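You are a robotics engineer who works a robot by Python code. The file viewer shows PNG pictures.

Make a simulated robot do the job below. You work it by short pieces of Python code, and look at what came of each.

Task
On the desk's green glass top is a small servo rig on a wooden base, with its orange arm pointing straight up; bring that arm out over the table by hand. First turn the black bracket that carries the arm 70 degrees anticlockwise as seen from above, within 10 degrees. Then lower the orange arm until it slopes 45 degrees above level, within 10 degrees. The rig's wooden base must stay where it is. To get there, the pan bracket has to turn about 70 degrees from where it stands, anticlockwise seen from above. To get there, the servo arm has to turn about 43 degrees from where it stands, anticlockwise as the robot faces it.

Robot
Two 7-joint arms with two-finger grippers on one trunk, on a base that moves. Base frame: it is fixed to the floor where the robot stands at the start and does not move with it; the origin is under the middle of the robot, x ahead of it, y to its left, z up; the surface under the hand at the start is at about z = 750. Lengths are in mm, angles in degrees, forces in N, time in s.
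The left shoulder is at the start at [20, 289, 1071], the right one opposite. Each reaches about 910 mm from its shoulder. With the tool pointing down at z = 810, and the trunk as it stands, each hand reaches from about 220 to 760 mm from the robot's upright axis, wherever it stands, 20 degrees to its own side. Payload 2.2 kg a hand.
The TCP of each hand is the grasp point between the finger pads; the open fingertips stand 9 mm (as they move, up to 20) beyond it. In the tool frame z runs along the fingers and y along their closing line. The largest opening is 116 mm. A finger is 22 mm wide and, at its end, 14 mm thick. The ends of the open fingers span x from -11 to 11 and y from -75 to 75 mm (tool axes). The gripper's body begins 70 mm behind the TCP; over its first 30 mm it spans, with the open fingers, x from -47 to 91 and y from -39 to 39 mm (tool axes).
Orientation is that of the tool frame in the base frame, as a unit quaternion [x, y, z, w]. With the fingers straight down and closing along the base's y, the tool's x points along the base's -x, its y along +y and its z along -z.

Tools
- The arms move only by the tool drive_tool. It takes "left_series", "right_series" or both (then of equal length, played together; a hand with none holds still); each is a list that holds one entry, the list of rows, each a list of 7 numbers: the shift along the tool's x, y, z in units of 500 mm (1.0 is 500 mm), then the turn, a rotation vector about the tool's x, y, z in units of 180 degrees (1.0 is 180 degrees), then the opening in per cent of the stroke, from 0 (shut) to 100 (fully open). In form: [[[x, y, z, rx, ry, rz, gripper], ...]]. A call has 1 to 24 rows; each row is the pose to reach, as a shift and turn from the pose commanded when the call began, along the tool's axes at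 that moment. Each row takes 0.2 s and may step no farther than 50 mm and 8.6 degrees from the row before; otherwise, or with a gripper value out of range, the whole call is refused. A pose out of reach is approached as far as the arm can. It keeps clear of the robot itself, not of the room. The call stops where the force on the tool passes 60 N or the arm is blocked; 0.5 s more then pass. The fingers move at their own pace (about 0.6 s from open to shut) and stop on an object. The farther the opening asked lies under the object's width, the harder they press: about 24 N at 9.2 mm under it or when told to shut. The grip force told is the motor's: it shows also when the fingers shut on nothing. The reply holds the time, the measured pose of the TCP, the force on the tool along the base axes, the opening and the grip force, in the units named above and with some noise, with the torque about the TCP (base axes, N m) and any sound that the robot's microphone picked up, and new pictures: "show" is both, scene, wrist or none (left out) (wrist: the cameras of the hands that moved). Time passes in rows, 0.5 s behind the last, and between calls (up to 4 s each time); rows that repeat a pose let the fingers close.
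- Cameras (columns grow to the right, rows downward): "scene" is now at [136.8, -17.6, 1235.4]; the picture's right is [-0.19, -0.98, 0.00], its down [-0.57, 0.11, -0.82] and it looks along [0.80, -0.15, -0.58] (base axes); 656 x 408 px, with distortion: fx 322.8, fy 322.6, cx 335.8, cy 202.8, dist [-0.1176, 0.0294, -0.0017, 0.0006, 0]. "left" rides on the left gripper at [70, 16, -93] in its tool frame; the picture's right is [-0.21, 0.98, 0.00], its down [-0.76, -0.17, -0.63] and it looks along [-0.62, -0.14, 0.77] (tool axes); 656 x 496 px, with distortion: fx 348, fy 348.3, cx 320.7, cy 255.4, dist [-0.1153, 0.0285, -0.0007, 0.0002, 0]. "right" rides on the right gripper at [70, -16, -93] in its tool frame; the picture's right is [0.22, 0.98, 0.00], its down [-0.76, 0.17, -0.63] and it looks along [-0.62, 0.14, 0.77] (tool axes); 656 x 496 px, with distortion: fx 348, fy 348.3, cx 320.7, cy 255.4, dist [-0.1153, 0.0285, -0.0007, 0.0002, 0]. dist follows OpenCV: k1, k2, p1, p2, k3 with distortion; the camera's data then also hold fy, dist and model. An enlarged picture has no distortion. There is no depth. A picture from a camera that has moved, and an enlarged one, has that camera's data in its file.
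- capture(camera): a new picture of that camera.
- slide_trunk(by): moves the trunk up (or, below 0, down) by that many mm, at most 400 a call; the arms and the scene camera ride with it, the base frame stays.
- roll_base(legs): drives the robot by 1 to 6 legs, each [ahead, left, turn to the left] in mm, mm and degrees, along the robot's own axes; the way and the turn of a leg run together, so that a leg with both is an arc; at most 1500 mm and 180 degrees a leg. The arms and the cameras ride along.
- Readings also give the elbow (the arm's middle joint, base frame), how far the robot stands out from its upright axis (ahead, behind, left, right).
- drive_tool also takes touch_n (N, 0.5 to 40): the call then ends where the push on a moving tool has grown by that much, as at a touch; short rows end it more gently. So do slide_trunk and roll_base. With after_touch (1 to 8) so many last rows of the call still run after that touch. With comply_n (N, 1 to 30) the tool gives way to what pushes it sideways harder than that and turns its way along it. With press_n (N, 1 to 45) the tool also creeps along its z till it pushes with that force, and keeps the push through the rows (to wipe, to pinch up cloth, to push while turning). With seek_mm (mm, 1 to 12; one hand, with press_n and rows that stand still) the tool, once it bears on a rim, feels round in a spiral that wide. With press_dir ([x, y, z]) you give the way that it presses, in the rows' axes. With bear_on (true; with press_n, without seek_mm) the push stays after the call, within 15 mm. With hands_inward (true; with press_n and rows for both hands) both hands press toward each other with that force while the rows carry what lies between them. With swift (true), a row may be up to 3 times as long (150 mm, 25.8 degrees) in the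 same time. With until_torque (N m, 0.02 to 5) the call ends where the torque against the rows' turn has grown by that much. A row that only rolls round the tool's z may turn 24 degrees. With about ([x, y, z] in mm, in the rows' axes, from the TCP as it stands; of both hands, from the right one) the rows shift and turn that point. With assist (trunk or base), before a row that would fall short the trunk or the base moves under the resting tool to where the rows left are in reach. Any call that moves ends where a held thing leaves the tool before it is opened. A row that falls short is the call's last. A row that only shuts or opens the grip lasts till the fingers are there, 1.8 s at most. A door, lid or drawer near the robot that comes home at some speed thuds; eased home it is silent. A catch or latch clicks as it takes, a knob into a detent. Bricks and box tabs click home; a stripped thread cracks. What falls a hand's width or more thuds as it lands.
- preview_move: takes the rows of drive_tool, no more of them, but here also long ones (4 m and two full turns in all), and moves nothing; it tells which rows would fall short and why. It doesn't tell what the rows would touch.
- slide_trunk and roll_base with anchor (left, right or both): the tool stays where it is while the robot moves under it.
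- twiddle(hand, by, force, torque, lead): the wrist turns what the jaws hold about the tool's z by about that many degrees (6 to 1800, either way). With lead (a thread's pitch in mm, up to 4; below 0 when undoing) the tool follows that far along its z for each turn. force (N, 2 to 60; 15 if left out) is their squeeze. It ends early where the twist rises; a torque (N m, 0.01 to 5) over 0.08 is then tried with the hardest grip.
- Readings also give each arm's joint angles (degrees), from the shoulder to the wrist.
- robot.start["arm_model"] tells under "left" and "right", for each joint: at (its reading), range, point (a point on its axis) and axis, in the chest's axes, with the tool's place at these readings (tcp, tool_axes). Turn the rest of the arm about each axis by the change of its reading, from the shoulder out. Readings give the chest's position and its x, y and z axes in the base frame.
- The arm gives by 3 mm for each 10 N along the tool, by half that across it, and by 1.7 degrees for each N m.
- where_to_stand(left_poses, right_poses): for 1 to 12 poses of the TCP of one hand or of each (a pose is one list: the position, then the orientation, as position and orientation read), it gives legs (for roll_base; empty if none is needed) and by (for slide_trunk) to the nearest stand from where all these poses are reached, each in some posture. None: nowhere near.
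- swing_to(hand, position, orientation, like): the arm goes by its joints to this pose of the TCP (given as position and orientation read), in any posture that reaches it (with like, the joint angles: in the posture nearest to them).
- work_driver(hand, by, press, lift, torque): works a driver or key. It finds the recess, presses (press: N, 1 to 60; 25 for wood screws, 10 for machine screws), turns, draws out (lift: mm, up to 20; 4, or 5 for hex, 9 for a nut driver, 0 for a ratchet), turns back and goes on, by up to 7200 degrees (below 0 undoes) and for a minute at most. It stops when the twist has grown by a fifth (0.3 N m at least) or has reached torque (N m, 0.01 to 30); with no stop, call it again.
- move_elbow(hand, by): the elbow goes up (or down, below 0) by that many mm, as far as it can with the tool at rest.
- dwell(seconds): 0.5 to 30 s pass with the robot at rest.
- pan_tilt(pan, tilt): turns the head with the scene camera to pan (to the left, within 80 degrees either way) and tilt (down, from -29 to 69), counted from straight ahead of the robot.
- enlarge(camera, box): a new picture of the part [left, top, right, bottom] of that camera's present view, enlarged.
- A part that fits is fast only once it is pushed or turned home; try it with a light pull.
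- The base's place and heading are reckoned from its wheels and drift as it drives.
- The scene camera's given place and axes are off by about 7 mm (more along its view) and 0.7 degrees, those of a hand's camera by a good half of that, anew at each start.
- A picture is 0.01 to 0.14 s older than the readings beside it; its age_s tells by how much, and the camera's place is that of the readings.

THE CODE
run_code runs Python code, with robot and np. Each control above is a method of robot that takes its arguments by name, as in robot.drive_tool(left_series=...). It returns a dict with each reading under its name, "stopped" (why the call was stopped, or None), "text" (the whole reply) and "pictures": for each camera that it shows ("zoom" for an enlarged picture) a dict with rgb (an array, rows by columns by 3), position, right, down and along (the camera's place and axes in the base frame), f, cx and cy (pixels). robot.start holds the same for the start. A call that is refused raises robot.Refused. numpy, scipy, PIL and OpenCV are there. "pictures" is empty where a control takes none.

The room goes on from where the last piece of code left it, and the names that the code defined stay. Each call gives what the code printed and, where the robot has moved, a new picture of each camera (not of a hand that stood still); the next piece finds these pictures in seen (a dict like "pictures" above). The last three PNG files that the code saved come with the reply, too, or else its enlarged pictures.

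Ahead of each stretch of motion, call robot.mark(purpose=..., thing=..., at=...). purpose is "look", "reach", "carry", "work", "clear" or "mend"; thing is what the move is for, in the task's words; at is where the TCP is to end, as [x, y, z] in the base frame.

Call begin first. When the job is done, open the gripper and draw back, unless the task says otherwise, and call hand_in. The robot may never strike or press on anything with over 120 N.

Request:
begin()

```text
The code runs in /workdir/runs/start0.
time: 0.0
left_position: [554.3, 208.6, 998.2]
left_orientation: [0.0, 1.0, 0.0, -0.001]
left_wrist_force: [-0.3, -0.2, -0.4]
left_moment: [0.0, -0.01, -0.01]
left_width: 114.2
left_gripper_force: 0.1
left_joint angles: [145.8, -4.1, 8.1, 86.3, -1.4, -59.2, 9.7]
left_elbow: [249.7, 260.4, 1351.0]
right_position: [530.9, -144.8, 985.4]
right_orientation: [0.0, 1.0, -0.001, -0.001]
right_wrist_force: [0.0, -0.1, -0.6]
right_moment: [-0.02, -0.03, -0.04]
right_width: 114.7
right_gripper_force: 0.0
right_joint angles: [145.4, -2.7, 19.9, 89.8, -10.9, -56.8, 24.0]
right_elbow: [249.4, -259.1, 1353.2]
trunk travel left (down, up): [-215.0, 275.0]
robot x, y, heading: [2.5, -1.0, -0.2]
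stands out: [604.0, 306.0, 350.0, 348.0]
chest position: [4.7, 0.1, 1069.7]
chest axes: [[1.0, 0.0, -0.0044], [0.0, 1.0, -0.0002], [0.0044, 0.0002, 1.0]]
head pan, tilt: [-10.9, 35.0]
at 0 s; pictures: scene, right, left
```

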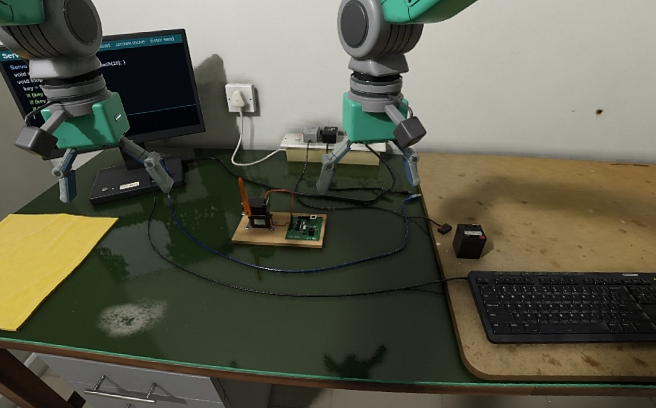

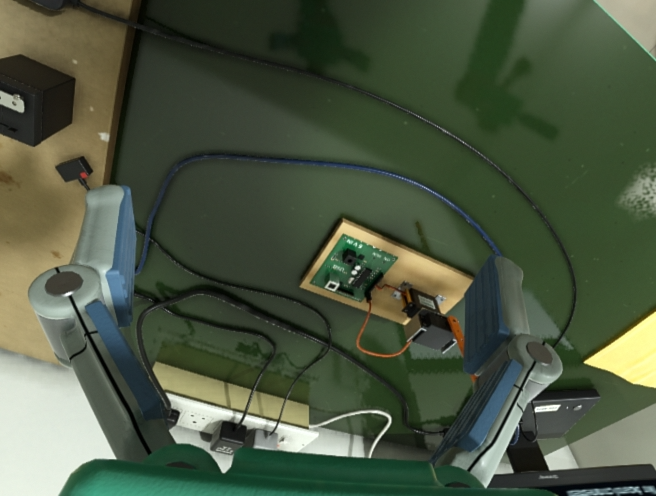

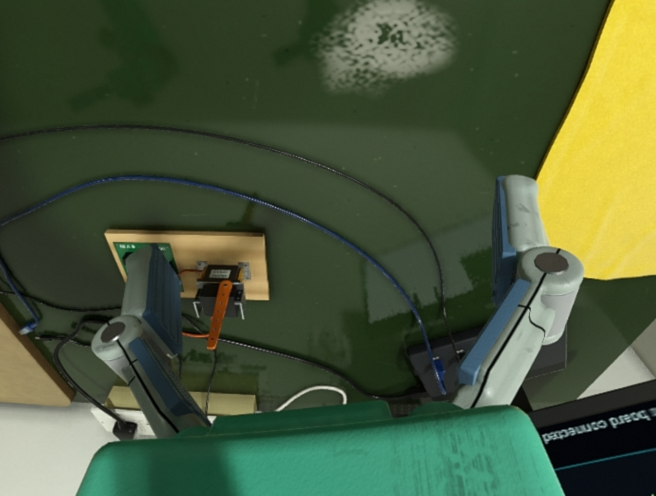

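```python
from PIL import Image
print(robot.start.keys())
S=robot.start['pictures']
for k,p in S.items(): print(k,{a:(b if a!='rgb' else b.shape) for a,b in p.items()})
Z={}
for cam,box in [('scene',[215,165,335,255]),('left',[165,240,285,360]),('right',[370,255,490,375])]:
    r=robot.enlarge(camera=cam,box=box)
    p=r['pictures']['zoom'];Z[cam]=p
    print(cam,{a:(b if a!='rgb' else b.shape) for a,b in p.items()})
    Image.fromarray(p['rgb']).save(f'z_{cam}.png')
print(robot.start['arm_model'])
```

```text
dict_keys(['stopped', 'text', 'time', 'left_position', 'left_orientation', 'left_wrist_force', 'left_moment', 'left_width', 'left_gripper_force', 'left_joint angles', 'left_elbow', 'right_position', 'right_orientation', 'right_wrist_force', 'right_moment', 'right_width', 'right_gripper_force', 'right_joint angles', 'right_elbow', 'trunk travel left (down, up)', 'robot x, y, heading', 'stands out', 'chest position', 'chest axes', 'head pan, tilt', 'pictures', 'arm_model'])
scene {'position': array([ 136.8,  -17.6, 1235.4]), 'right': array([-0.1887, -0.982 ,  0.001 ]), 'down': array([-0.567 ,  0.1081, -0.8166]), 'along': array([ 0.8018, -0.1546, -0.5773]), 'f': 322.8, 'cx': 335.8, 'cy': 202.8, 'fy': 322.6, 'dist': array([-0.1176,  0.0294, -0.0017,  0.0006,  0.    ]), 'model': 'radial', 'age_s': 0.038, 'rgb': (408, 656, 3)}
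right {'position': array([ 460.5, -160.6, 1079.3]), 'right': array([-2.157e-01,  9.765e-01, -1.000e-04]), 'down': array([0.7565, 0.1672, 0.6322]), 'along': array([ 0.6173,  0.1362, -0.7748]), 'f': 348.0, 'cx': 320.7, 'cy': 255.4, 'fy': 348.3, 'dist': array([-0.1153,  0.0285, -0.0007,  0.0002,  0.    ]), 'model': 'radial', 'age_s': 0.024, 'rgb': (496, 656, 3)}
left {'position': array([ 486.1,  223.9, 1092.4]), 'right': array([ 2.136e-01,  9.769e-01, -6.000e-04]), 'down': array([ 0.7581, -0.1654,  0.6308]), 'along': array([ 0.6162, -0.1351, -0.7759]), 'f': 348.0, 'cx': 320.7, 'cy': 255.4, 'fy': 348.3, 'dist': array([-0.1153,  0.0285, -0.0007,  0.0002,  0.    ]), 'model': 'radial', 'age_s': 0.032, 'rgb': (496, 656, 3)}
scene {'position': array([ 136.8,  -17.6, 1235.4]), 'right': array([-0.1887, -0.982 ,  0.001 ]), 'down': array([-0.567 ,  0.1081, -0.8166]), 'along': array([ 0.8018, -0.1546, -0.5773]), 'f': 1446.4, 'cx': 606.1, 'cy': 172.1, 'age_s': 0.038, 'rgb': (412, 656, 3)}
left {'position': array([ 486.1,  223.9, 1092.4]), 'right': array([ 2.136e-01,  9.769e-01, -6.000e-04]), 'down': array([ 0.7581, -0.1654,  0.6308]), 'along': array([ 0.6162, -0.1351, -0.7759]), 'f': 1408.3, 'cx': 726.2, 'cy': 63.5, 'age_s': 0.032, 'rgb': (502, 656, 3)}
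right {'position': array([ 460.5, -160.6, 1079.3]), 'right': array([-2.157e-01,  9.765e-01, -1.000e-04]), 'down': array([0.7565, 0.1672, 0.6322]), 'along': array([ 0.6173,  0.1362, -0.7748]), 'f': 1396.7, 'cx': -125.3, 'cy': 1.4, 'age_s': 0.024, 'rgb': (502, 656, 3)}
{'left': {'at': [145.84, -4.05, 8.08, 86.27, -1.45, -59.2, 9.69], 'range': [[-66.0, 170.0], [-23.0, 147.0], [-147.0, 147.0], [2.0, 144.0], [-164.0, 164.0], [-115.0, 115.0], [-172.0, 172.0]], 'point': [[15.3, 215.4, 1.1], [15.3, 288.4, 1.2], [76.1, 280.6, 91.6], [243.4, 258.2, 285.0], [350.5, 240.7, 257.6], [544.9, 207.8, 142.0], [545.3, 207.8, 87.0]], 'axis': [[0.0, -1.0, -0.0002], [-0.8299, -0.0001, 0.5579], [-0.5565, 0.0708, -0.8278], [0.1557, 0.9876, -0.0201], [-0.8506, 0.1444, 0.5056], [-0.1683, -0.9857, -0.0017], [-0.0077, -0.0004, 1.0]], 'slides': [False, False, False, False, False, False, False], 'tcp': [546.5, 207.8, -65.6], 'tool_axes': [[-1.0, 0.0, -0.0077], [0.0, 1.0, 0.0004], [0.0077, 0.0004, -1.0]]}, 'right': {'at': [145.35, -2.75, 19.93, 89.8, -10.87, -56.8, 24.0], 'range': [[-66.0, 170.0], [-23.0, 147.0], [-147.0, 147.0], [2.0, 144.0], [-164.0, 164.0], [-115.0, 115.0], [-172.0, 172.0]], 'point': [[15.3, -215.8, 1.1], [15.3, -288.8, 1.0], [76.9, -283.6, 91.1], [244.7, -260.7, 284.0], [344.8, -222.6, 251.6], [520.4, -144.8, 127.9], [520.8, -144.8, 72.9]], 'axis': [[0.0, -1.0, -0.0002], [0.8252, 0.0001, -0.5649], [0.5642, 0.0478, 0.8242], [-0.3068, 0.939, 0.1556], [0.7684, 0.3408, -0.5416], [0.4072, -0.9133, 0.003], [0.0077, 0.0001, -1.0]], 'slides': [False, False, False, False, False, False, False], 'tcp': [522.0, -144.7, -79.7], 'tool_axes': [[-1.0, -0.0006, -0.0077], [-0.0006, 1.0, 0.0001], [0.0077, 0.0001, -1.0]]}}
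at 0 s; pictures: z_scene.png, z_left.png, z_right.png
```

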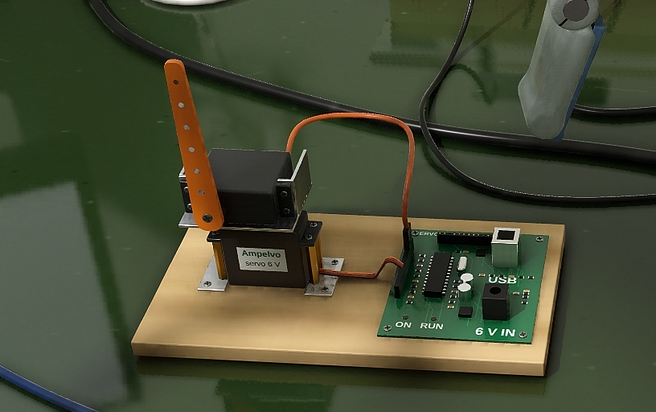

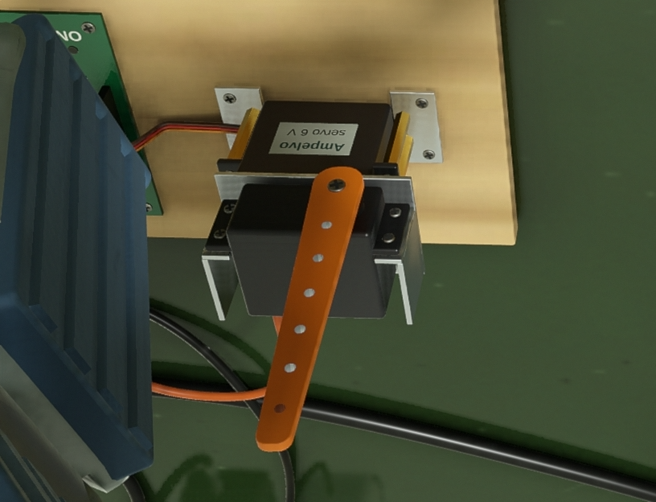

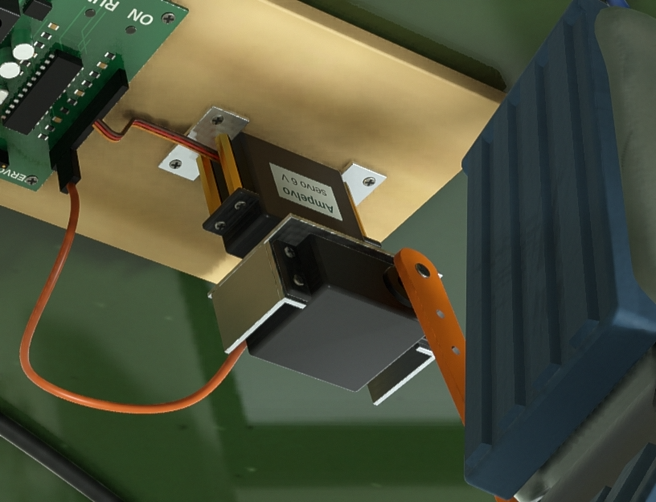

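```python
Z2={}
for cam,box in [('scene',[228,170,296,240]),('left',[178,256,268,356]),('right',[388,278,478,368])]:
    r=robot.enlarge(camera=cam,box=box)
    p=r['pictures']['zoom'];Z2[cam]=p
    print(cam,{a:(b if a!='rgb' else b.shape) for a,b in p.items()})
    im=Image.fromarray(p['rgb']); im=im.resize((im.width*2,im.height*2),Image.LANCZOS); im.save(f'z_{cam}.png')
```

```text
scene {'position': array([ 136.8,  -17.6, 1235.4]), 'right': array([-0.1887, -0.982 ,  0.001 ]), 'down': array([-0.567 ,  0.1081, -0.8166]), 'along': array([ 0.8018, -0.1546, -0.5773]), 'f': 1869.0, 'cx': 760.3, 'cy': 192.3, 'age_s': 0.038, 'rgb': (412, 656, 3)}
left {'position': array([ 486.1,  223.9, 1092.4]), 'right': array([ 2.136e-01,  9.769e-01, -6.000e-04]), 'down': array([ 0.7581, -0.1654,  0.6308]), 'along': array([ 0.6162, -0.1351, -0.7759]), 'f': 1693.1, 'cx': 814.1, 'cy': -2.8, 'age_s': 0.032, 'rgb': (502, 656, 3)}
right {'position': array([ 460.5, -160.6, 1079.3]), 'right': array([-2.157e-01,  9.765e-01, -1.000e-04]), 'down': array([0.7565, 0.1672, 0.6322]), 'along': array([ 0.6173,  0.1362, -0.7748]), 'f': 1856.3, 'cx': -287.2, 'cy': -121.2, 'age_s': 0.024, 'rgb': (502, 656, 3)}
at 0 s; pictures: z_scene.png, z_left.png, z_right.png
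```

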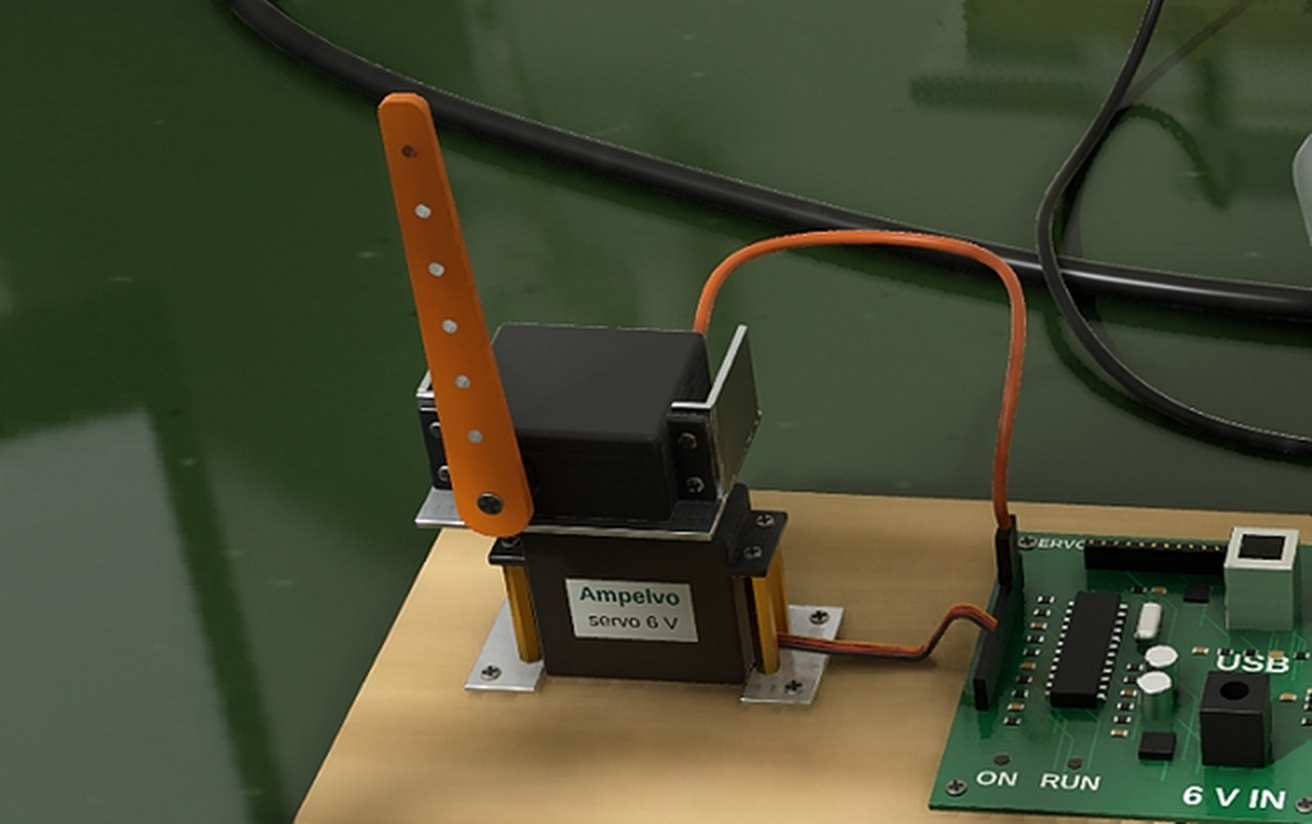

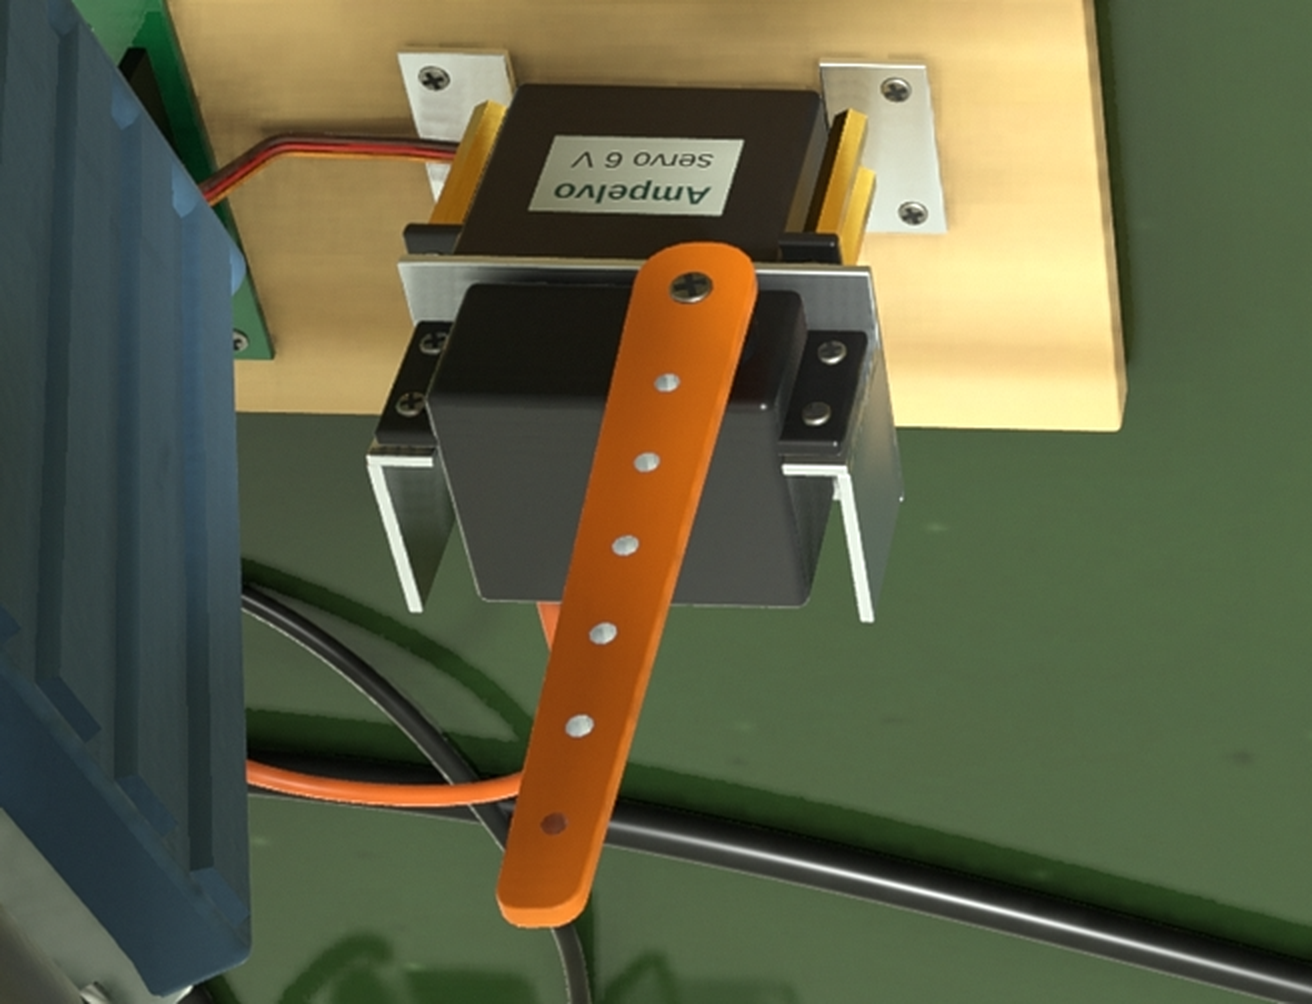

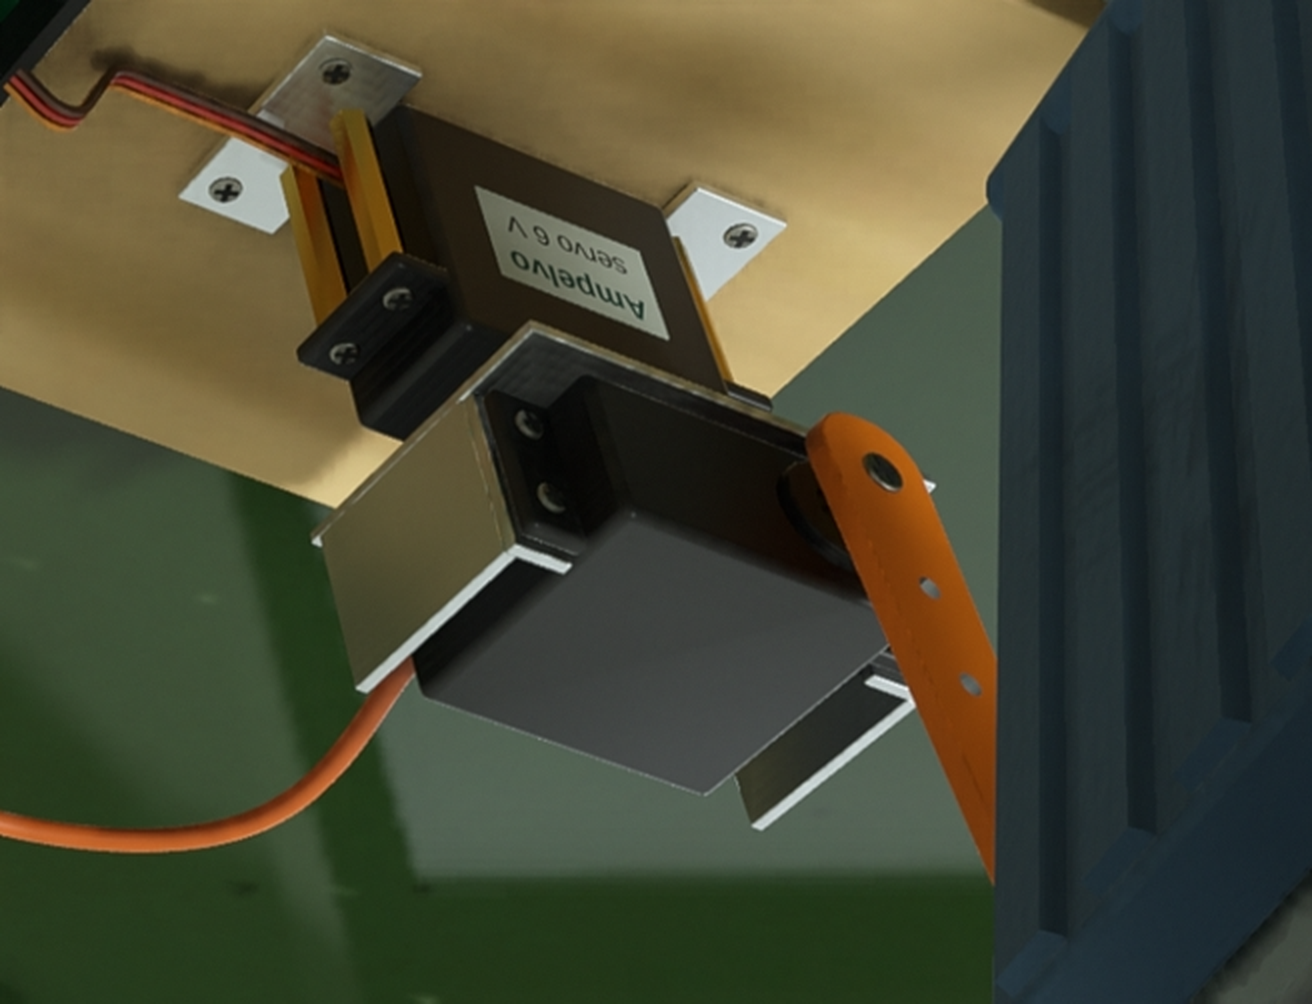

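```python
def ray(p,uv,s=1):
    u=(uv[0]+0.5)/s-0.5; v=(uv[1]+0.5)/s-0.5
    d=p['along']+p['right']*(u-p['cx'])/p['f']+p['down']*(v-p['cy'])/p.get('fy',p['f'])
    return np.array(p['position'],float),d/np.linalg.norm(d)
def tri(rays):
    A=np.zeros((3,3));b=np.zeros(3)
    for o,d in rays:
        M=np.eye(3)-np.outer(d,d);A+=M;b+=M@o
    x=np.linalg.solve(A,b)
    return x,[round(float(np.linalg.norm(np.cross(x-o,d))),1) for o,d in rays]
pts={
'armscrew':dict(scene=(489,503),left=(690,287),right=(882,471)),
'h1':dict(scene=(475,436),left=(667,382),right=(929,588)),
'h2':dict(scene=(462,382),left=(647,462),right=(970,684)),
'h5':dict(scene=(423,211),left=(580,725)),
'h6':dict(scene=(409,151),left=(554,823)),
'tip':dict(scene=(403,99),left=(541,909)),
'footFL':dict(scene=(490,672),left=(896,90),right=(740,236)),
'footFR':dict(scene=(794,686),left=(433,78),right=(336,73)),
'footBR':dict(scene=(818,617),right=(226,190)),
'plateFR':dict(scene=(712,535),left=(399,264),right=(531,326)),
'plateFL':dict(scene=(416,522),left=(870,273),right=(935,486)),
'wallRfront':dict(scene=(712,407),left=(368,458),right=(514,546)),
'wallRback':dict(scene=(745,326),left=(411,611),right=(358,687)),
'wallLfront':dict(scene=(417,394),left=(846,468)),
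'wallLback':dict(left=(873,621),right=(760,829)),
'svBR':dict(scene=(702,333),left=(481,600),right=(424,694)),
'svBL':dict(scene=(501,324),left=(806,605),right=(707,795)),
'svFR':dict(scene=(663,440),left=(432,398),right=(632,516)),
'labTL':dict(scene=(566,578),left=(723,216),right=(669,340)),
'labTR':dict(scene=(691,584),left=(528,211),right=(500,274)),
'labBL':dict(scene=(574,637),left=(743,140),right=(640,251)),
'labBR':dict(scene=(697,642),left=(555,136),right=(475,186)),
}
P={}
for k,v in pts.items():
    x,e=tri([ray(Z2[c],uv,2) for c,uv in v.items()]);P[k]=x
    s=''
    if 'left' in v and 'right' in v:
        x2,e2=tri([ray(Z2[c],v[c],2) for c in ('left','right')]); s=f'{x2.round(1)} {e2}'
    print(k,x.round(1),e,s)
```

```text
armscrew [729.2  63.1 812.8] [5.6, 2.8, 5.7] [729.9  60.7 815. ] [3.4, 3.4]
h1 [729.6  63.6 828.1] [5.3, 2.7, 5.8] [730.2  61.2 830.1] [3.5, 3.5]
h2 [729.6  64.  840.3] [5.2, 2.7, 5.7] [730.3  61.7 842.2] [3.5, 3.5]
h5 [722.   67.3 879.4] [1.2, 1.2] 
h6 [721.9  67.8 891.6] [0.9, 0.9] 
tip [724.3  67.6 900.2] [0.4, 0.4] 
footFL [748.4  71.7 758.1] [6.3, 3.1, 6.0] [748.8  69.1 761.1] [3.4, 3.4]
footFR [733.8  12.8 757.3] [5.9, 2.6, 5.7] [734.3  10.9 760.4] [3.2, 3.2]
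footBR [773.7  13.  741. ] [3.7, 3.7] 
plateFR [727.6  24.  801.2] [5.4, 2.3, 5.3] [728.2  22.2 803.8] [2.9, 2.9]
plateFL [740.8  78.8 802.3] [5.9, 2.9, 6.0] [741.4  76.3 804.7] [3.6, 3.6]
wallRfront [738.4  21.4 823. ] [4.9, 2.3, 5.6] [739.   19.6 825.1] [3.4, 3.4]
wallRback [764.6  14.3 823. ] [5.0, 2.4, 5.8] [765.3  12.5 824.9] [3.6, 3.6]
wallLfront [742.6  77.5 827.6] [2.0, 2.0] 
wallLback [778.9  66.4 825.4] [3.9, 3.9] [778.9  66.4 825.4] [3.9, 3.9]
svBR [765.6  22.7 821.9] [5.1, 2.4, 5.8] [766.3  20.8 823.8] [3.5, 3.5]
svBL [775.   61.  822.4] [5.2, 2.9, 6.2] [775.7  58.8 824.2] [4.0, 4.0]
svFR [731.9  31.6 821.6] [4.9, 2.1, 5.9] [732.4  30.4 824.2] [3.6, 3.6]
labTL [745.   53.9 781.7] [5.7, 2.7, 5.8] [745.5  51.7 784.4] [3.3, 3.3]
labTR [739.1  30.1 781.4] [5.6, 2.5, 5.7] [739.6  28.2 784.2] [3.2, 3.2]
labBL [744.5  54.  767.7] [6.3, 2.9, 6.0] [745.   51.6 770.7] [3.3, 3.3]
labBR [738.9  30.4 767.3] [6.1, 2.7, 5.8] [739.4  28.3 770.4] [3.2, 3.2]
at 0 s; pictures: none, as the robot has not moved
```

```python
import cv2
from scipy.spatial.transform import Rotation as R
def rayd(p,uv):
    K=np.array([[p['f'],0,p['cx']],[0,p['fy'],p['cy']],[0,0,1]])
    x=cv2.undistortPointsIter(np.array([[uv]],float),K,np.array(p['dist']),None,None,(3,50,1e-9))[0,0]
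    d=p['along']+p['right']*x[0]+p['down']*x[1]
    return np.array(p['position'],float),d/np.linalg.norm(d)
def onz(r,z): o,d=r; return o+d*(z-o[2])/d[2]
for uv in [(2,338),(150,361),(330,380),(460,384),(650,385)]:
    print('edge',onz(rayd(S['scene'],uv),750).round())
for uv in [(132,343),(545,361),(565,224)]:
    print('base',onz(ray(Z['scene'],uv),759).round())
def frame(naz,tilt):
    n=np.array([np.cos(np.radians(naz)),np.sin(np.radians(naz)),0]);up=np.array([0,0,1.])
    t=np.radians(tilt)
    z=-up*np.cos(t)+n*np.sin(t); x=n*np.cos(t)+up*np.sin(t); y=np.cross(z,x)
    return R.from_matrix(np.c_[x,y,z])
poses=[[752,47,824]+list(frame(166.5+a,22).as_quat()) for a in (0,35,70)]
poses.append([775,42,900]+list(frame(166.5,22).as_quat()))
print(robot.where_to_stand(left_poses=[[float(v) for v in p] for p in poses])['text'])
Z3={}
for cam,box in [('scene',[0,300,330,408]),('right',[290,205,410,325]),('left',[95,215,285,320])]:
    r=robot.enlarge(camera=cam,box=box)
    p=r['pictures']['zoom'];Z3[cam]=p
    im=Image.fromarray(p['rgb']); im=im.resize((im.width*2,im.height*2),Image.LANCZOS); im.save(f'z_{cam}.png')
```

```text
edge [514. 507. 750.]
edge [435. 227. 750.]
edge [361. -52. 750.]
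edge [ 314. -241.  750.]
edge [ 239. -531.  750.]
base [700. 110. 759.]
base [649. -87. 759.]
base [ 755. -114.  759.]
legs: [[225.0, -75.0, 0.0], [0.0, 0.0, -15.0]]
by: 0.0
at 0 s; pictures: scene, z_scene.png, z_right.png, z_left.png
```

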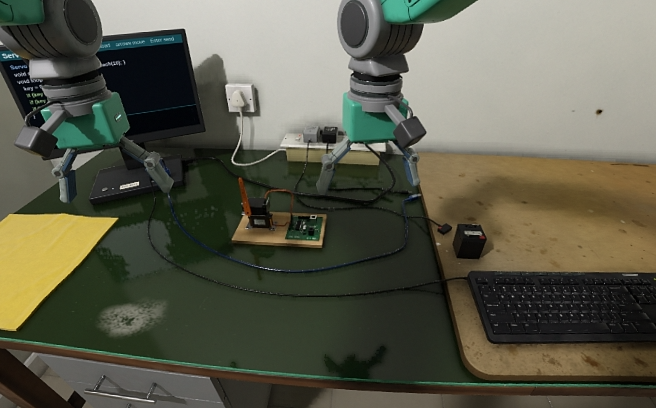

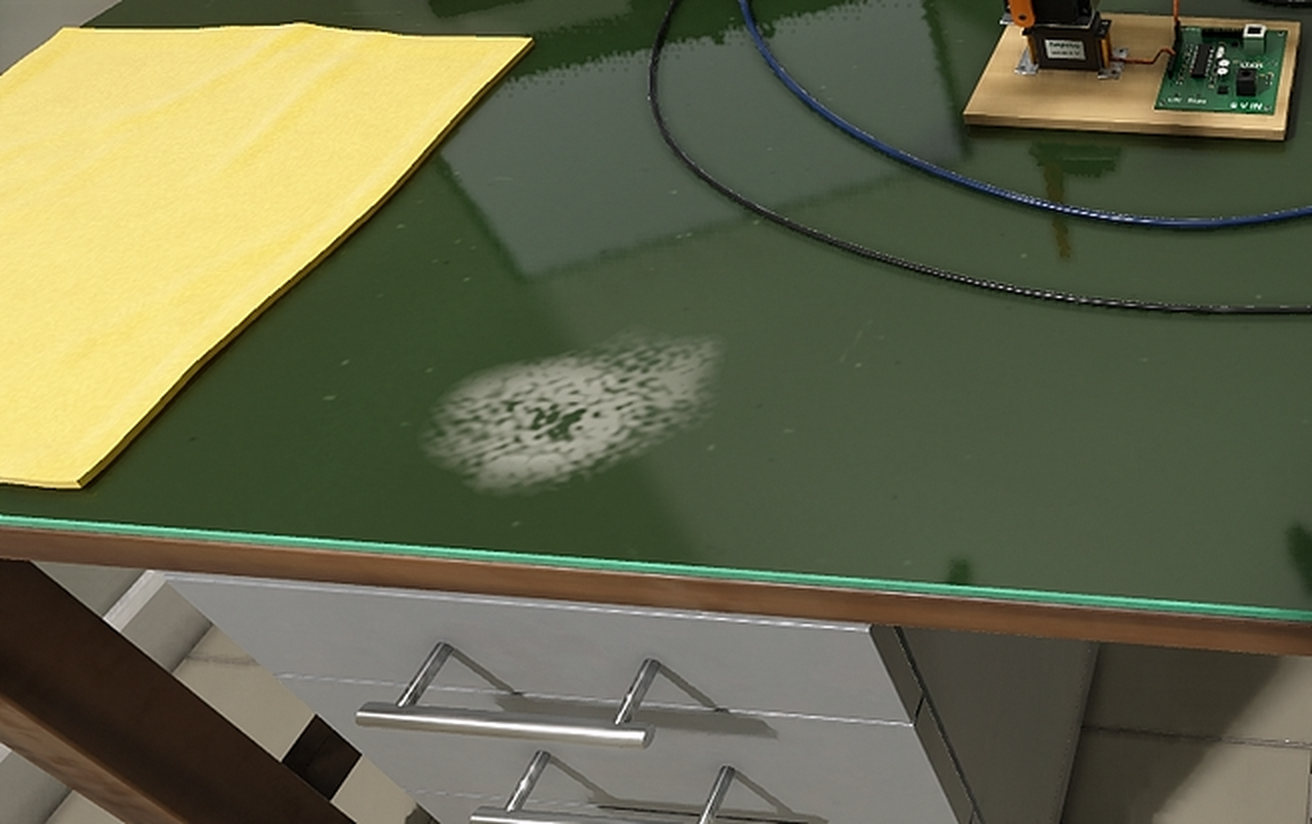

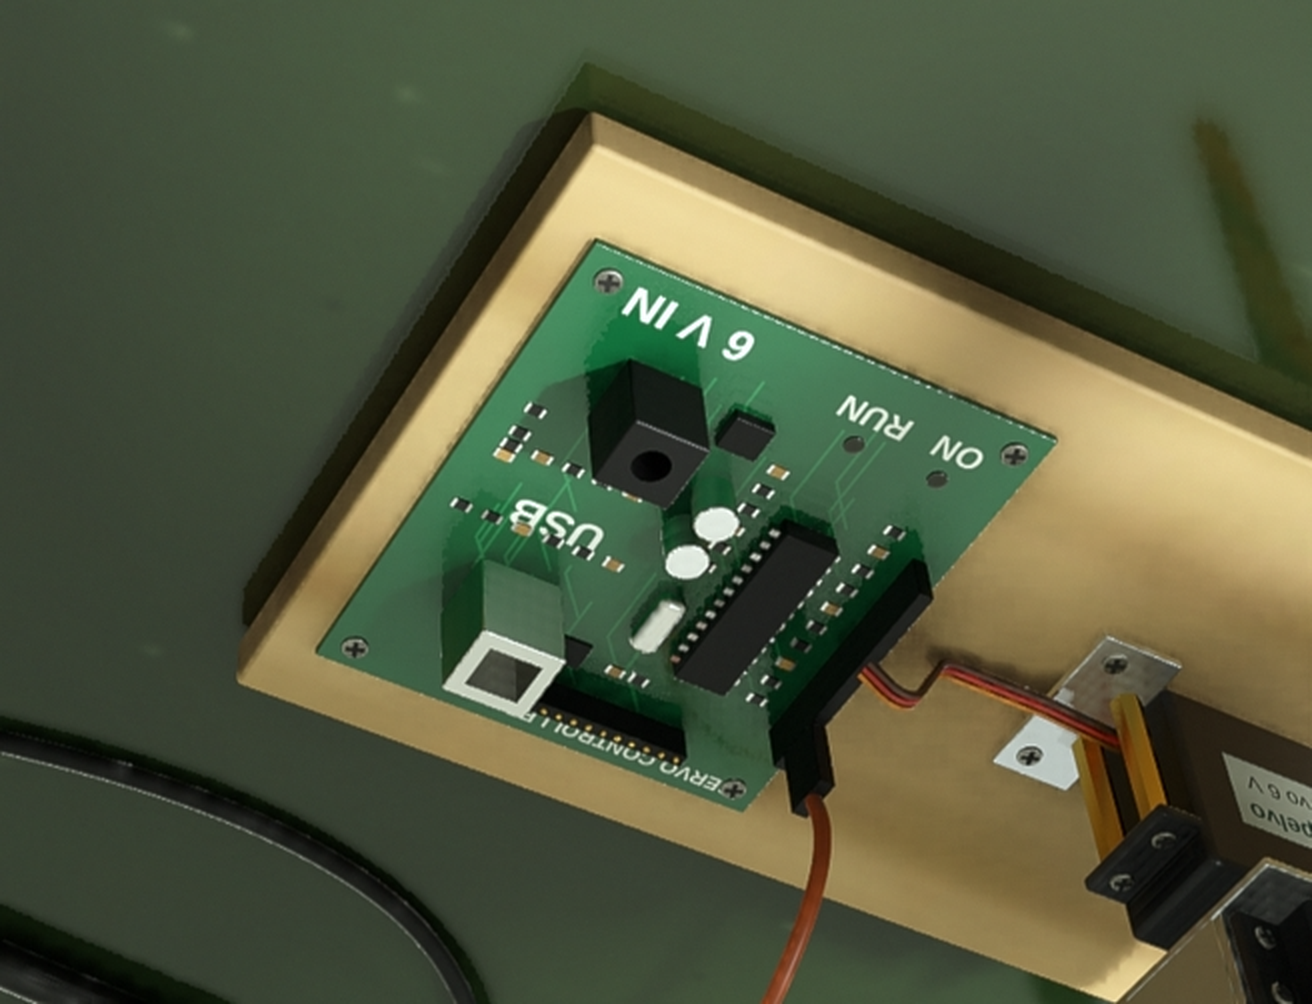

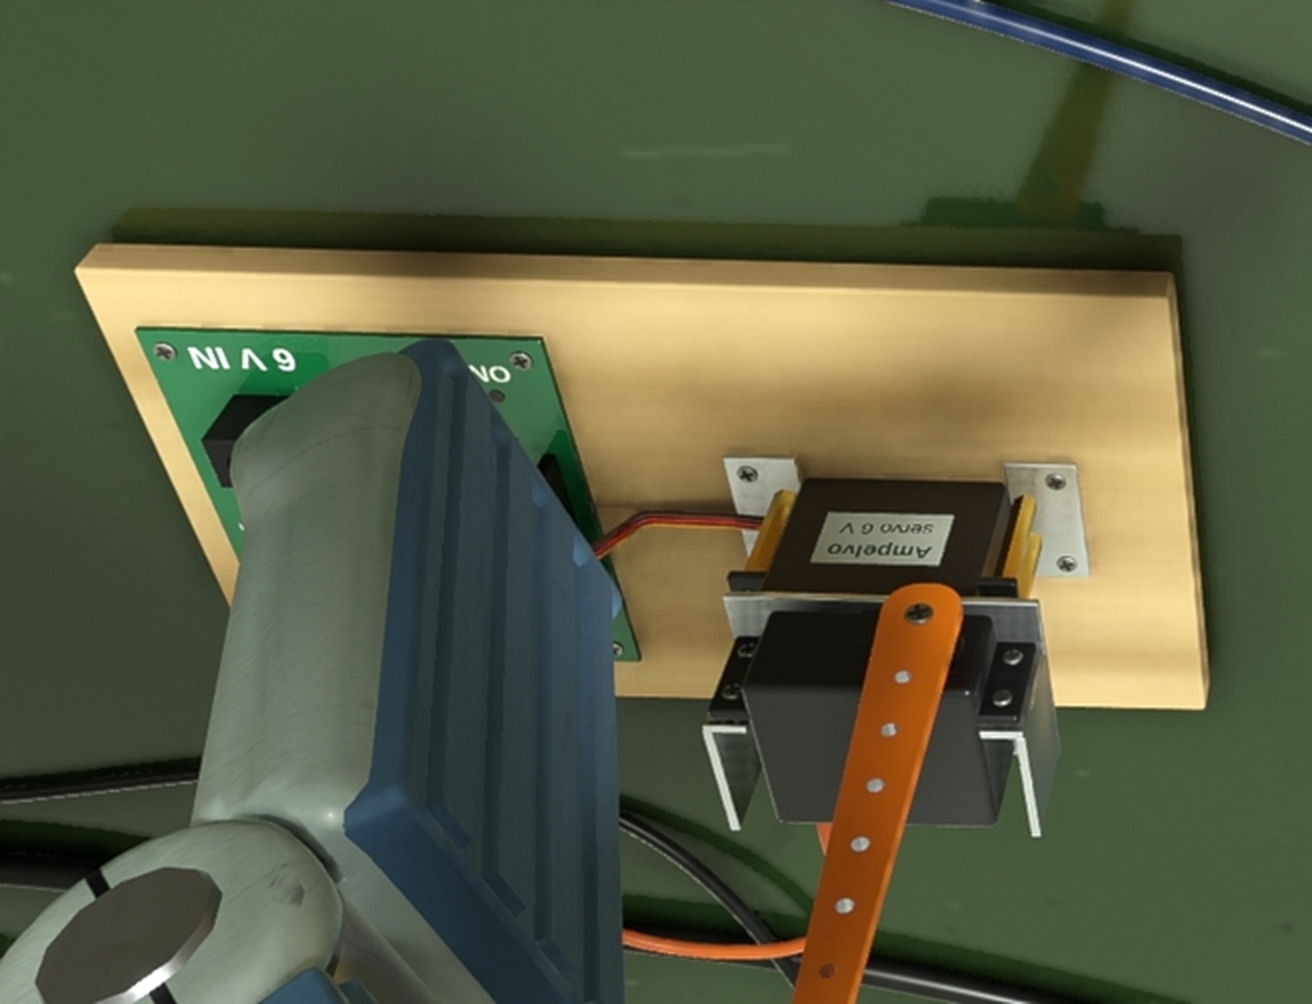

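```python
from scipy.optimize import least_squares
AM=robot.start['arm_model']
def fk(side,q,allp=False):
    m=AM[side];Rm=np.eye(3);t=np.zeros(3);ps=[]
    for i in range(7):
        p=np.array(m['point'][i]);a=np.array(m['axis'][i]);a=a/np.linalg.norm(a)
        ps.append(Rm@p+t)
        Ri=R.from_rotvec(a*np.radians(q[i]-m['at'][i])).as_matrix()
        t=t+Rm@(p-Ri@p);Rm=Rm@Ri
    T=Rm@np.array(m['tcp'])+t;A=Rm@np.array(m['tool_axes']).T
    return (T,A,ps) if allp else (T,A)
def ik(side,p,rot,base,q0,dz=0):
    Rb=R.from_euler('z',base[2],degrees=True).as_matrix()
    c=np.array([base[0],base[1],1069.7+dz])+Rb@np.array([2.2,1,0])
    pl=Rb.T@(np.array(p)-c);Al=Rb.T@rot.as_matrix()
    rg=np.array(AM[side]['range'])
    def f(q):
        T,A=fk(side,q)
        return np.r_[T-pl,R.from_matrix(A@Al.T).as_rotvec()*300,0.02*(q-q0)]
    s=least_squares(f,np.clip(q0,rg[:,0]+3.1,rg[:,1]-3.1),bounds=(rg[:,0]+3,rg[:,1]-3))
    return s.x,np.linalg.norm(s.fun[:6])
for base,dz in [((100,-30,-25),0),((100,-80,-25),0),((120,-80,-20),0),((120,-80,-20),60),((120,-100,-15),40),((140,-80,-15),40)]:
    print(base,dz)
    q=np.array(AM['left']['at'])
    for p,a in [((790,38,880),0),((754,46,824),0),((754,46,824),35),((754,46,824),70)]:
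        q,e=ik('left',p,frame(166+a,20),base,q,dz);print('  L',q.round(),round(e,1))
    q,e=ik('right',(655,-45,775),frame(205,-45),base,np.array(AM['right']['at']),dz);print('  R',q.round(),round(e,1))
for uv,z in [((868,626),700),((868,626),680),((897,630),690)]:
    print(onz(ray(Z3['scene'],uv,2),z).round())
```

```text
(100, -30, -25) 0
  L [116.   8.   1.  54.  -3. -83.   6.] 0.0
  L [117.   8.   1.  67.  -3. -70.   7.] 0.0
  L [120.  10.  -3.  72.  10. -64.  30.] 0.0
  L [124.  10.  -7.  82.  24. -52.  52.] 0.0
  R [105. -20.  46.  79.  48.  22. -86.] 0.1
(100, -80, -25) 0
  L [119.  12.  -1.  59.  -5. -80.   3.] 0.0
  L [120.  12.  -1.  71.  -5. -68.   3.] 0.0
  L [122.  14.  -5.  75.   8. -63.  26.] 0.0
  L [126.  15. -10.  84.  22. -52.  48.] 0.0
  R [  95.  -20.   58.   73.   53.   32. -103.] 0.1
(120, -80, -20) 0
  L [118.   7.   2.  57.  -4. -81.   3.] 0.0
  L [118.   7.   2.  70.  -5. -69.   4.] 0.0
  L [120.   9.  -2.  74.   9. -64.  27.] 0.0
  L [125.  10.  -7.  83.  23. -53.  48.] 0.0
  R [105. -20.  48.  83.  46.  30. -79.] 0.1
(120, -80, -20) 60
  L [112.   7.   2.  56.  -4. -76.   3.] 0.0
  L [112.   7.   2.  67.  -4. -65.   4.] 0.0
  L [113.  10.  -1.  71.   9. -60.  26.] 0.0
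  L [118.  11.  -5.  80.  23. -48.  47.] 0.0
  R [ 95. -20.  47.  78.  38.  31. -79.] 0.1
(120, -100, -15) 40
  L [109.   3.   4.  47.  -5. -82.   1.] 0.0
  L [111.   4.   3.  61.  -5. -70.   2.] 0.0
  L [113.   6.   0.  65.   8. -65.  26.] 0.0
  L [117.   8.  -3.  75.  22. -53.  48.] 0.0
  R [101. -20.  44.  82.  40.  33. -71.] 0.0
(140, -80, -15) 40
  L [113.   1.   4.  54.  -4. -79.   3.] 0.0
  L [113.   2.   4.  66.  -4. -67.   4.] 0.0
  L [115.   4.   1.  70.   9. -62.  27.] 0.0
  L [119.   5.  -3.  80.  23. -50.  48.] 0.0
  R [105. -20.  40.  89.  33.  33. -59.] 0.0
[421. 143. 700.]
[432. 149. 680.]
[422. 132. 690.]
at 0 s; pictures: none, as the robot has not moved
```

```python
robot.mark(purpose='look',thing='floor under the desk',at=[554,209,998])
r=robot.pan_tilt(pan=-10.9,tilt=66)
print(r['text'])
p=r['pictures']['scene'];print({a:(b if a!='rgb' else b.shape) for a,b in p.items()})
D=p
im=Image.fromarray((255*(p['rgb']/255.)**0.7).astype(np.uint8)); im.resize((1312,816),Image.LANCZOS).save('d.png')
```

```text
time: 1.3
left_position: [554.4, 208.5, 998.0]
left_orientation: [0.0, 1.0, 0.0, -0.001]
left_wrist_force: [-0.4, -0.3, 0.0]
left_moment: [0.04, 0.0, -0.01]
left_width: 114.2
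left_gripper_force: 0.0
left_joint angles: [145.8, -4.1, 8.1, 86.2, -1.4, -59.3, 9.7]
left_elbow: [246.7, 256.9, 1354.7]
right_position: [531.0, -145.3, 985.5]
right_orientation: [0.0, 1.0, -0.001, -0.001]
right_wrist_force: [0.5, -0.5, -0.1]
right_moment: [0.0, 0.0, -0.01]
right_width: 114.7
right_gripper_force: 0.1
right_joint angles: [145.3, -2.7, 19.9, 89.8, -10.9, -56.9, 23.9]
right_elbow: [250.4, -261.8, 1353.8]
trunk travel left (down, up): [-215.0, 275.0]
robot x, y, heading: [2.5, -1.0, -0.2]
stands out: [604.0, 306.0, 350.0, 348.0]
chest position: [4.7, 0.1, 1069.7]
chest axes: [[1.0, 0.0, -0.0044], [0.0, 1.0, -0.0002], [0.0044, 0.0002, 1.0]]
head pan, tilt: [-10.9, 57.2]
cut short: leg 1
{'position': array([ 116.5,  -13.7, 1202.4]), 'right': array([-0.1887, -0.982 ,  0.001 ]), 'down': array([-0.828 ,  0.1585, -0.5379]), 'along': array([ 0.5281, -0.1023, -0.843 ]), 'f': 322.8, 'cx': 335.8, 'cy': 202.8, 'fy': 322.6, 'dist': array([-0.1176,  0.0294, -0.0017,  0.0006,  0.    ]), 'model': 'radial', 'age_s': 0.034, 'rgb': (408, 656, 3)}
at 1 s; pictures: scene, d.png
```

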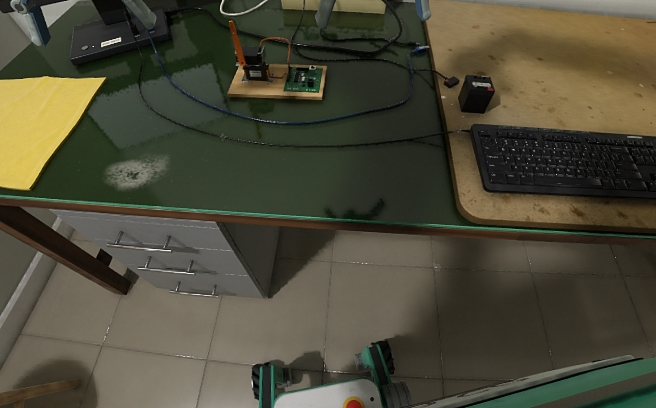

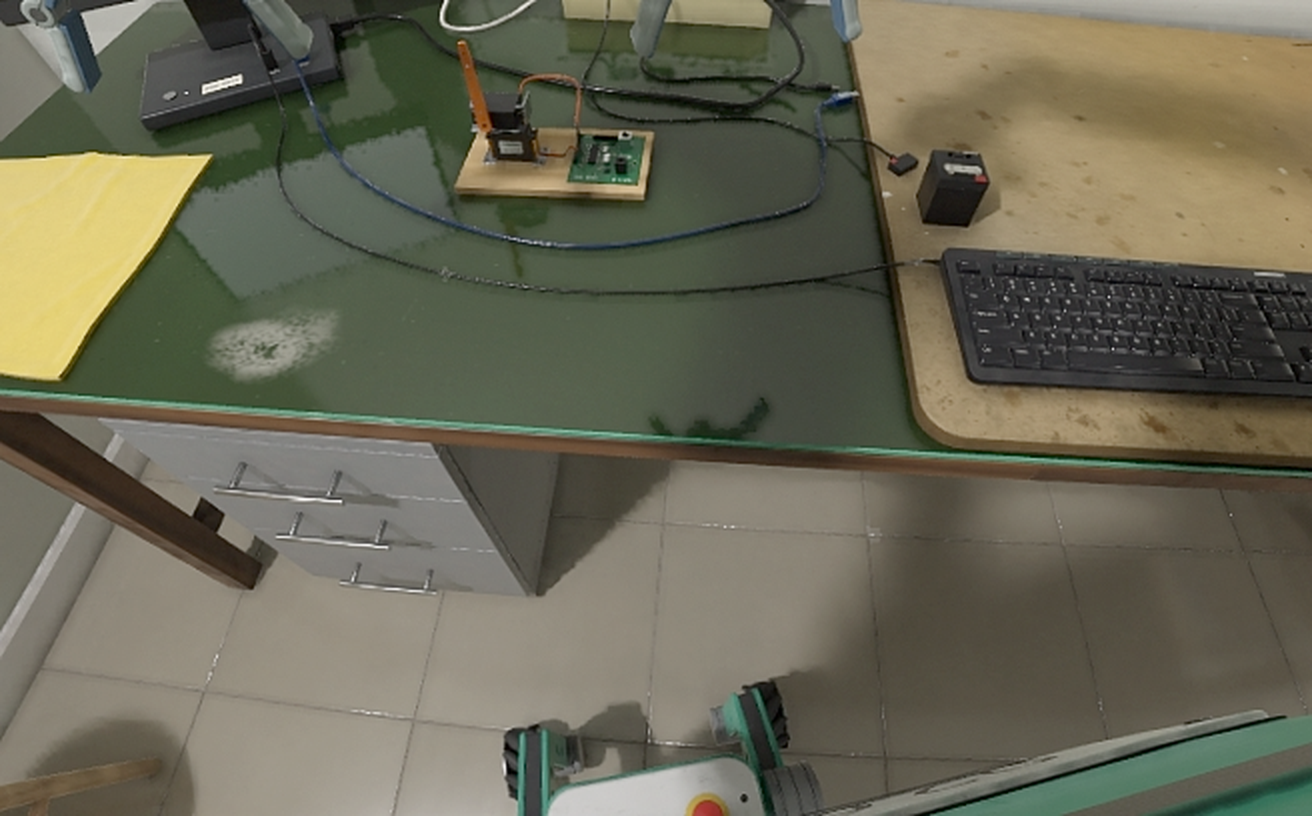

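```python
for nm,uv,z in [('cab corner',(533,596),0),('cab front',(340,580),0),('leg',(250,588),0),('wheelL',(505,732),90),('wheelR',(775,682),90),('wheelR',(790,720),120),('body',(650,770),300),('body',(650,770),500)]:
    print(nm,onz(rayd(D,(uv[0]/2,uv[1]/2)),z).round())
print('desk edge',onz(rayd(D,(330,219)),750).round())
print('monitor', onz(rayd(D,(171,38)),755).round(),onz(rayd(D,(72,62)),755).round())
```

```text
cab corner [500. 178.   0.]
cab front [594. 552.   0.]
leg [606. 737.   0.]
wheelL [257. 229.  90.]
wheelR [ 253. -213.   90.]
wheelR [ 189. -216.  120.]
body [153.   6. 300.]
body [145.   2. 500.]
desk edge [371. -54. 750.]
monitor [990. 265. 755.] [950. 523. 755.]
at 1 s; pictures: none, as the robot has not moved
```

```python
robot.mark(purpose='reach',thing='black pan bracket',at=[727,24,998])
r=robot.roll_base(legs=[[142,-27,-14]])
print(r['text'])
Image.fromarray(r['pictures']['scene']['rgb']).save('d.png')
if not r['stopped']:
    r=robot.pan_tilt(pan=15,tilt=42);print(r['text'])
```

```text
time: 3.2
left_position: [727.1, 23.4, 999.7]
left_orientation: [0.121, 0.993, 0.0, -0.001]
left_wrist_force: [-0.4, -0.2, -0.3]
left_moment: [0.02, 0.0, 0.0]
left_width: 114.2
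left_gripper_force: 0.0
left_joint angles: [145.8, -4.1, 8.1, 86.2, -1.4, -59.3, 9.7]
left_elbow: [445.8, 146.6, 1355.2]
right_position: [618.3, -313.7, 984.5]
right_orientation: [0.122, 0.993, 0.0, 0.0]
right_wrist_force: [-0.1, -0.6, 0.7]
right_moment: [-0.01, -0.01, -0.01]
right_width: 114.7
right_gripper_force: 0.0
right_joint angles: [145.3, -2.8, 19.9, 89.8, -10.9, -56.9, 24.0]
right_elbow: [321.1, -358.5, 1351.1]
trunk travel left (down, up): [-215.0, 275.0]
robot x, y, heading: [141.0, -42.6, -13.9]
stands out: [604.0, 311.0, 350.0, 348.0]
chest position: [141.1, -46.0, 1071.1]
chest axes: [[0.9703, -0.2418, -0.0041], [0.2418, 0.9703, -0.0002], [0.004, -0.0008, 1.0]]
head pan, tilt: [-10.9, 57.2]
time: 4.5
left_position: [727.5, 23.4, 999.5]
left_orientation: [0.121, 0.993, 0.0, -0.001]
left_wrist_force: [-0.8, -0.2, 0.2]
left_moment: [0.03, 0.0, 0.0]
left_width: 114.2
left_gripper_force: 0.2
left_joint angles: [145.8, -4.1, 8.1, 86.2, -1.4, -59.3, 9.7]
left_elbow: [445.8, 146.6, 1355.2]
right_position: [618.6, -313.7, 984.3]
right_orientation: [0.121, 0.993, 0.0, 0.0]
right_wrist_force: [-0.4, -1.3, 0.1]
right_moment: [-0.01, -0.02, 0.0]
right_width: 114.7
right_gripper_force: 0.1
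right_joint angles: [145.3, -2.8, 19.9, 89.8, -10.9, -56.9, 24.0]
right_elbow: [318.2, -359.9, 1351.4]
trunk travel left (down, up): [-215.0, 275.0]
robot x, y, heading: [141.0, -42.5, -13.9]
stands out: [604.0, 311.0, 350.0, 348.0]
chest position: [141.4, -46.1, 1071.1]
chest axes: [[0.9704, -0.2417, -0.0044], [0.2417, 0.9704, -0.0002], [0.0043, -0.0009, 1.0]]
head pan, tilt: [14.9, 42.0]
at 4 s; pictures: scene, right, left, d.png
```

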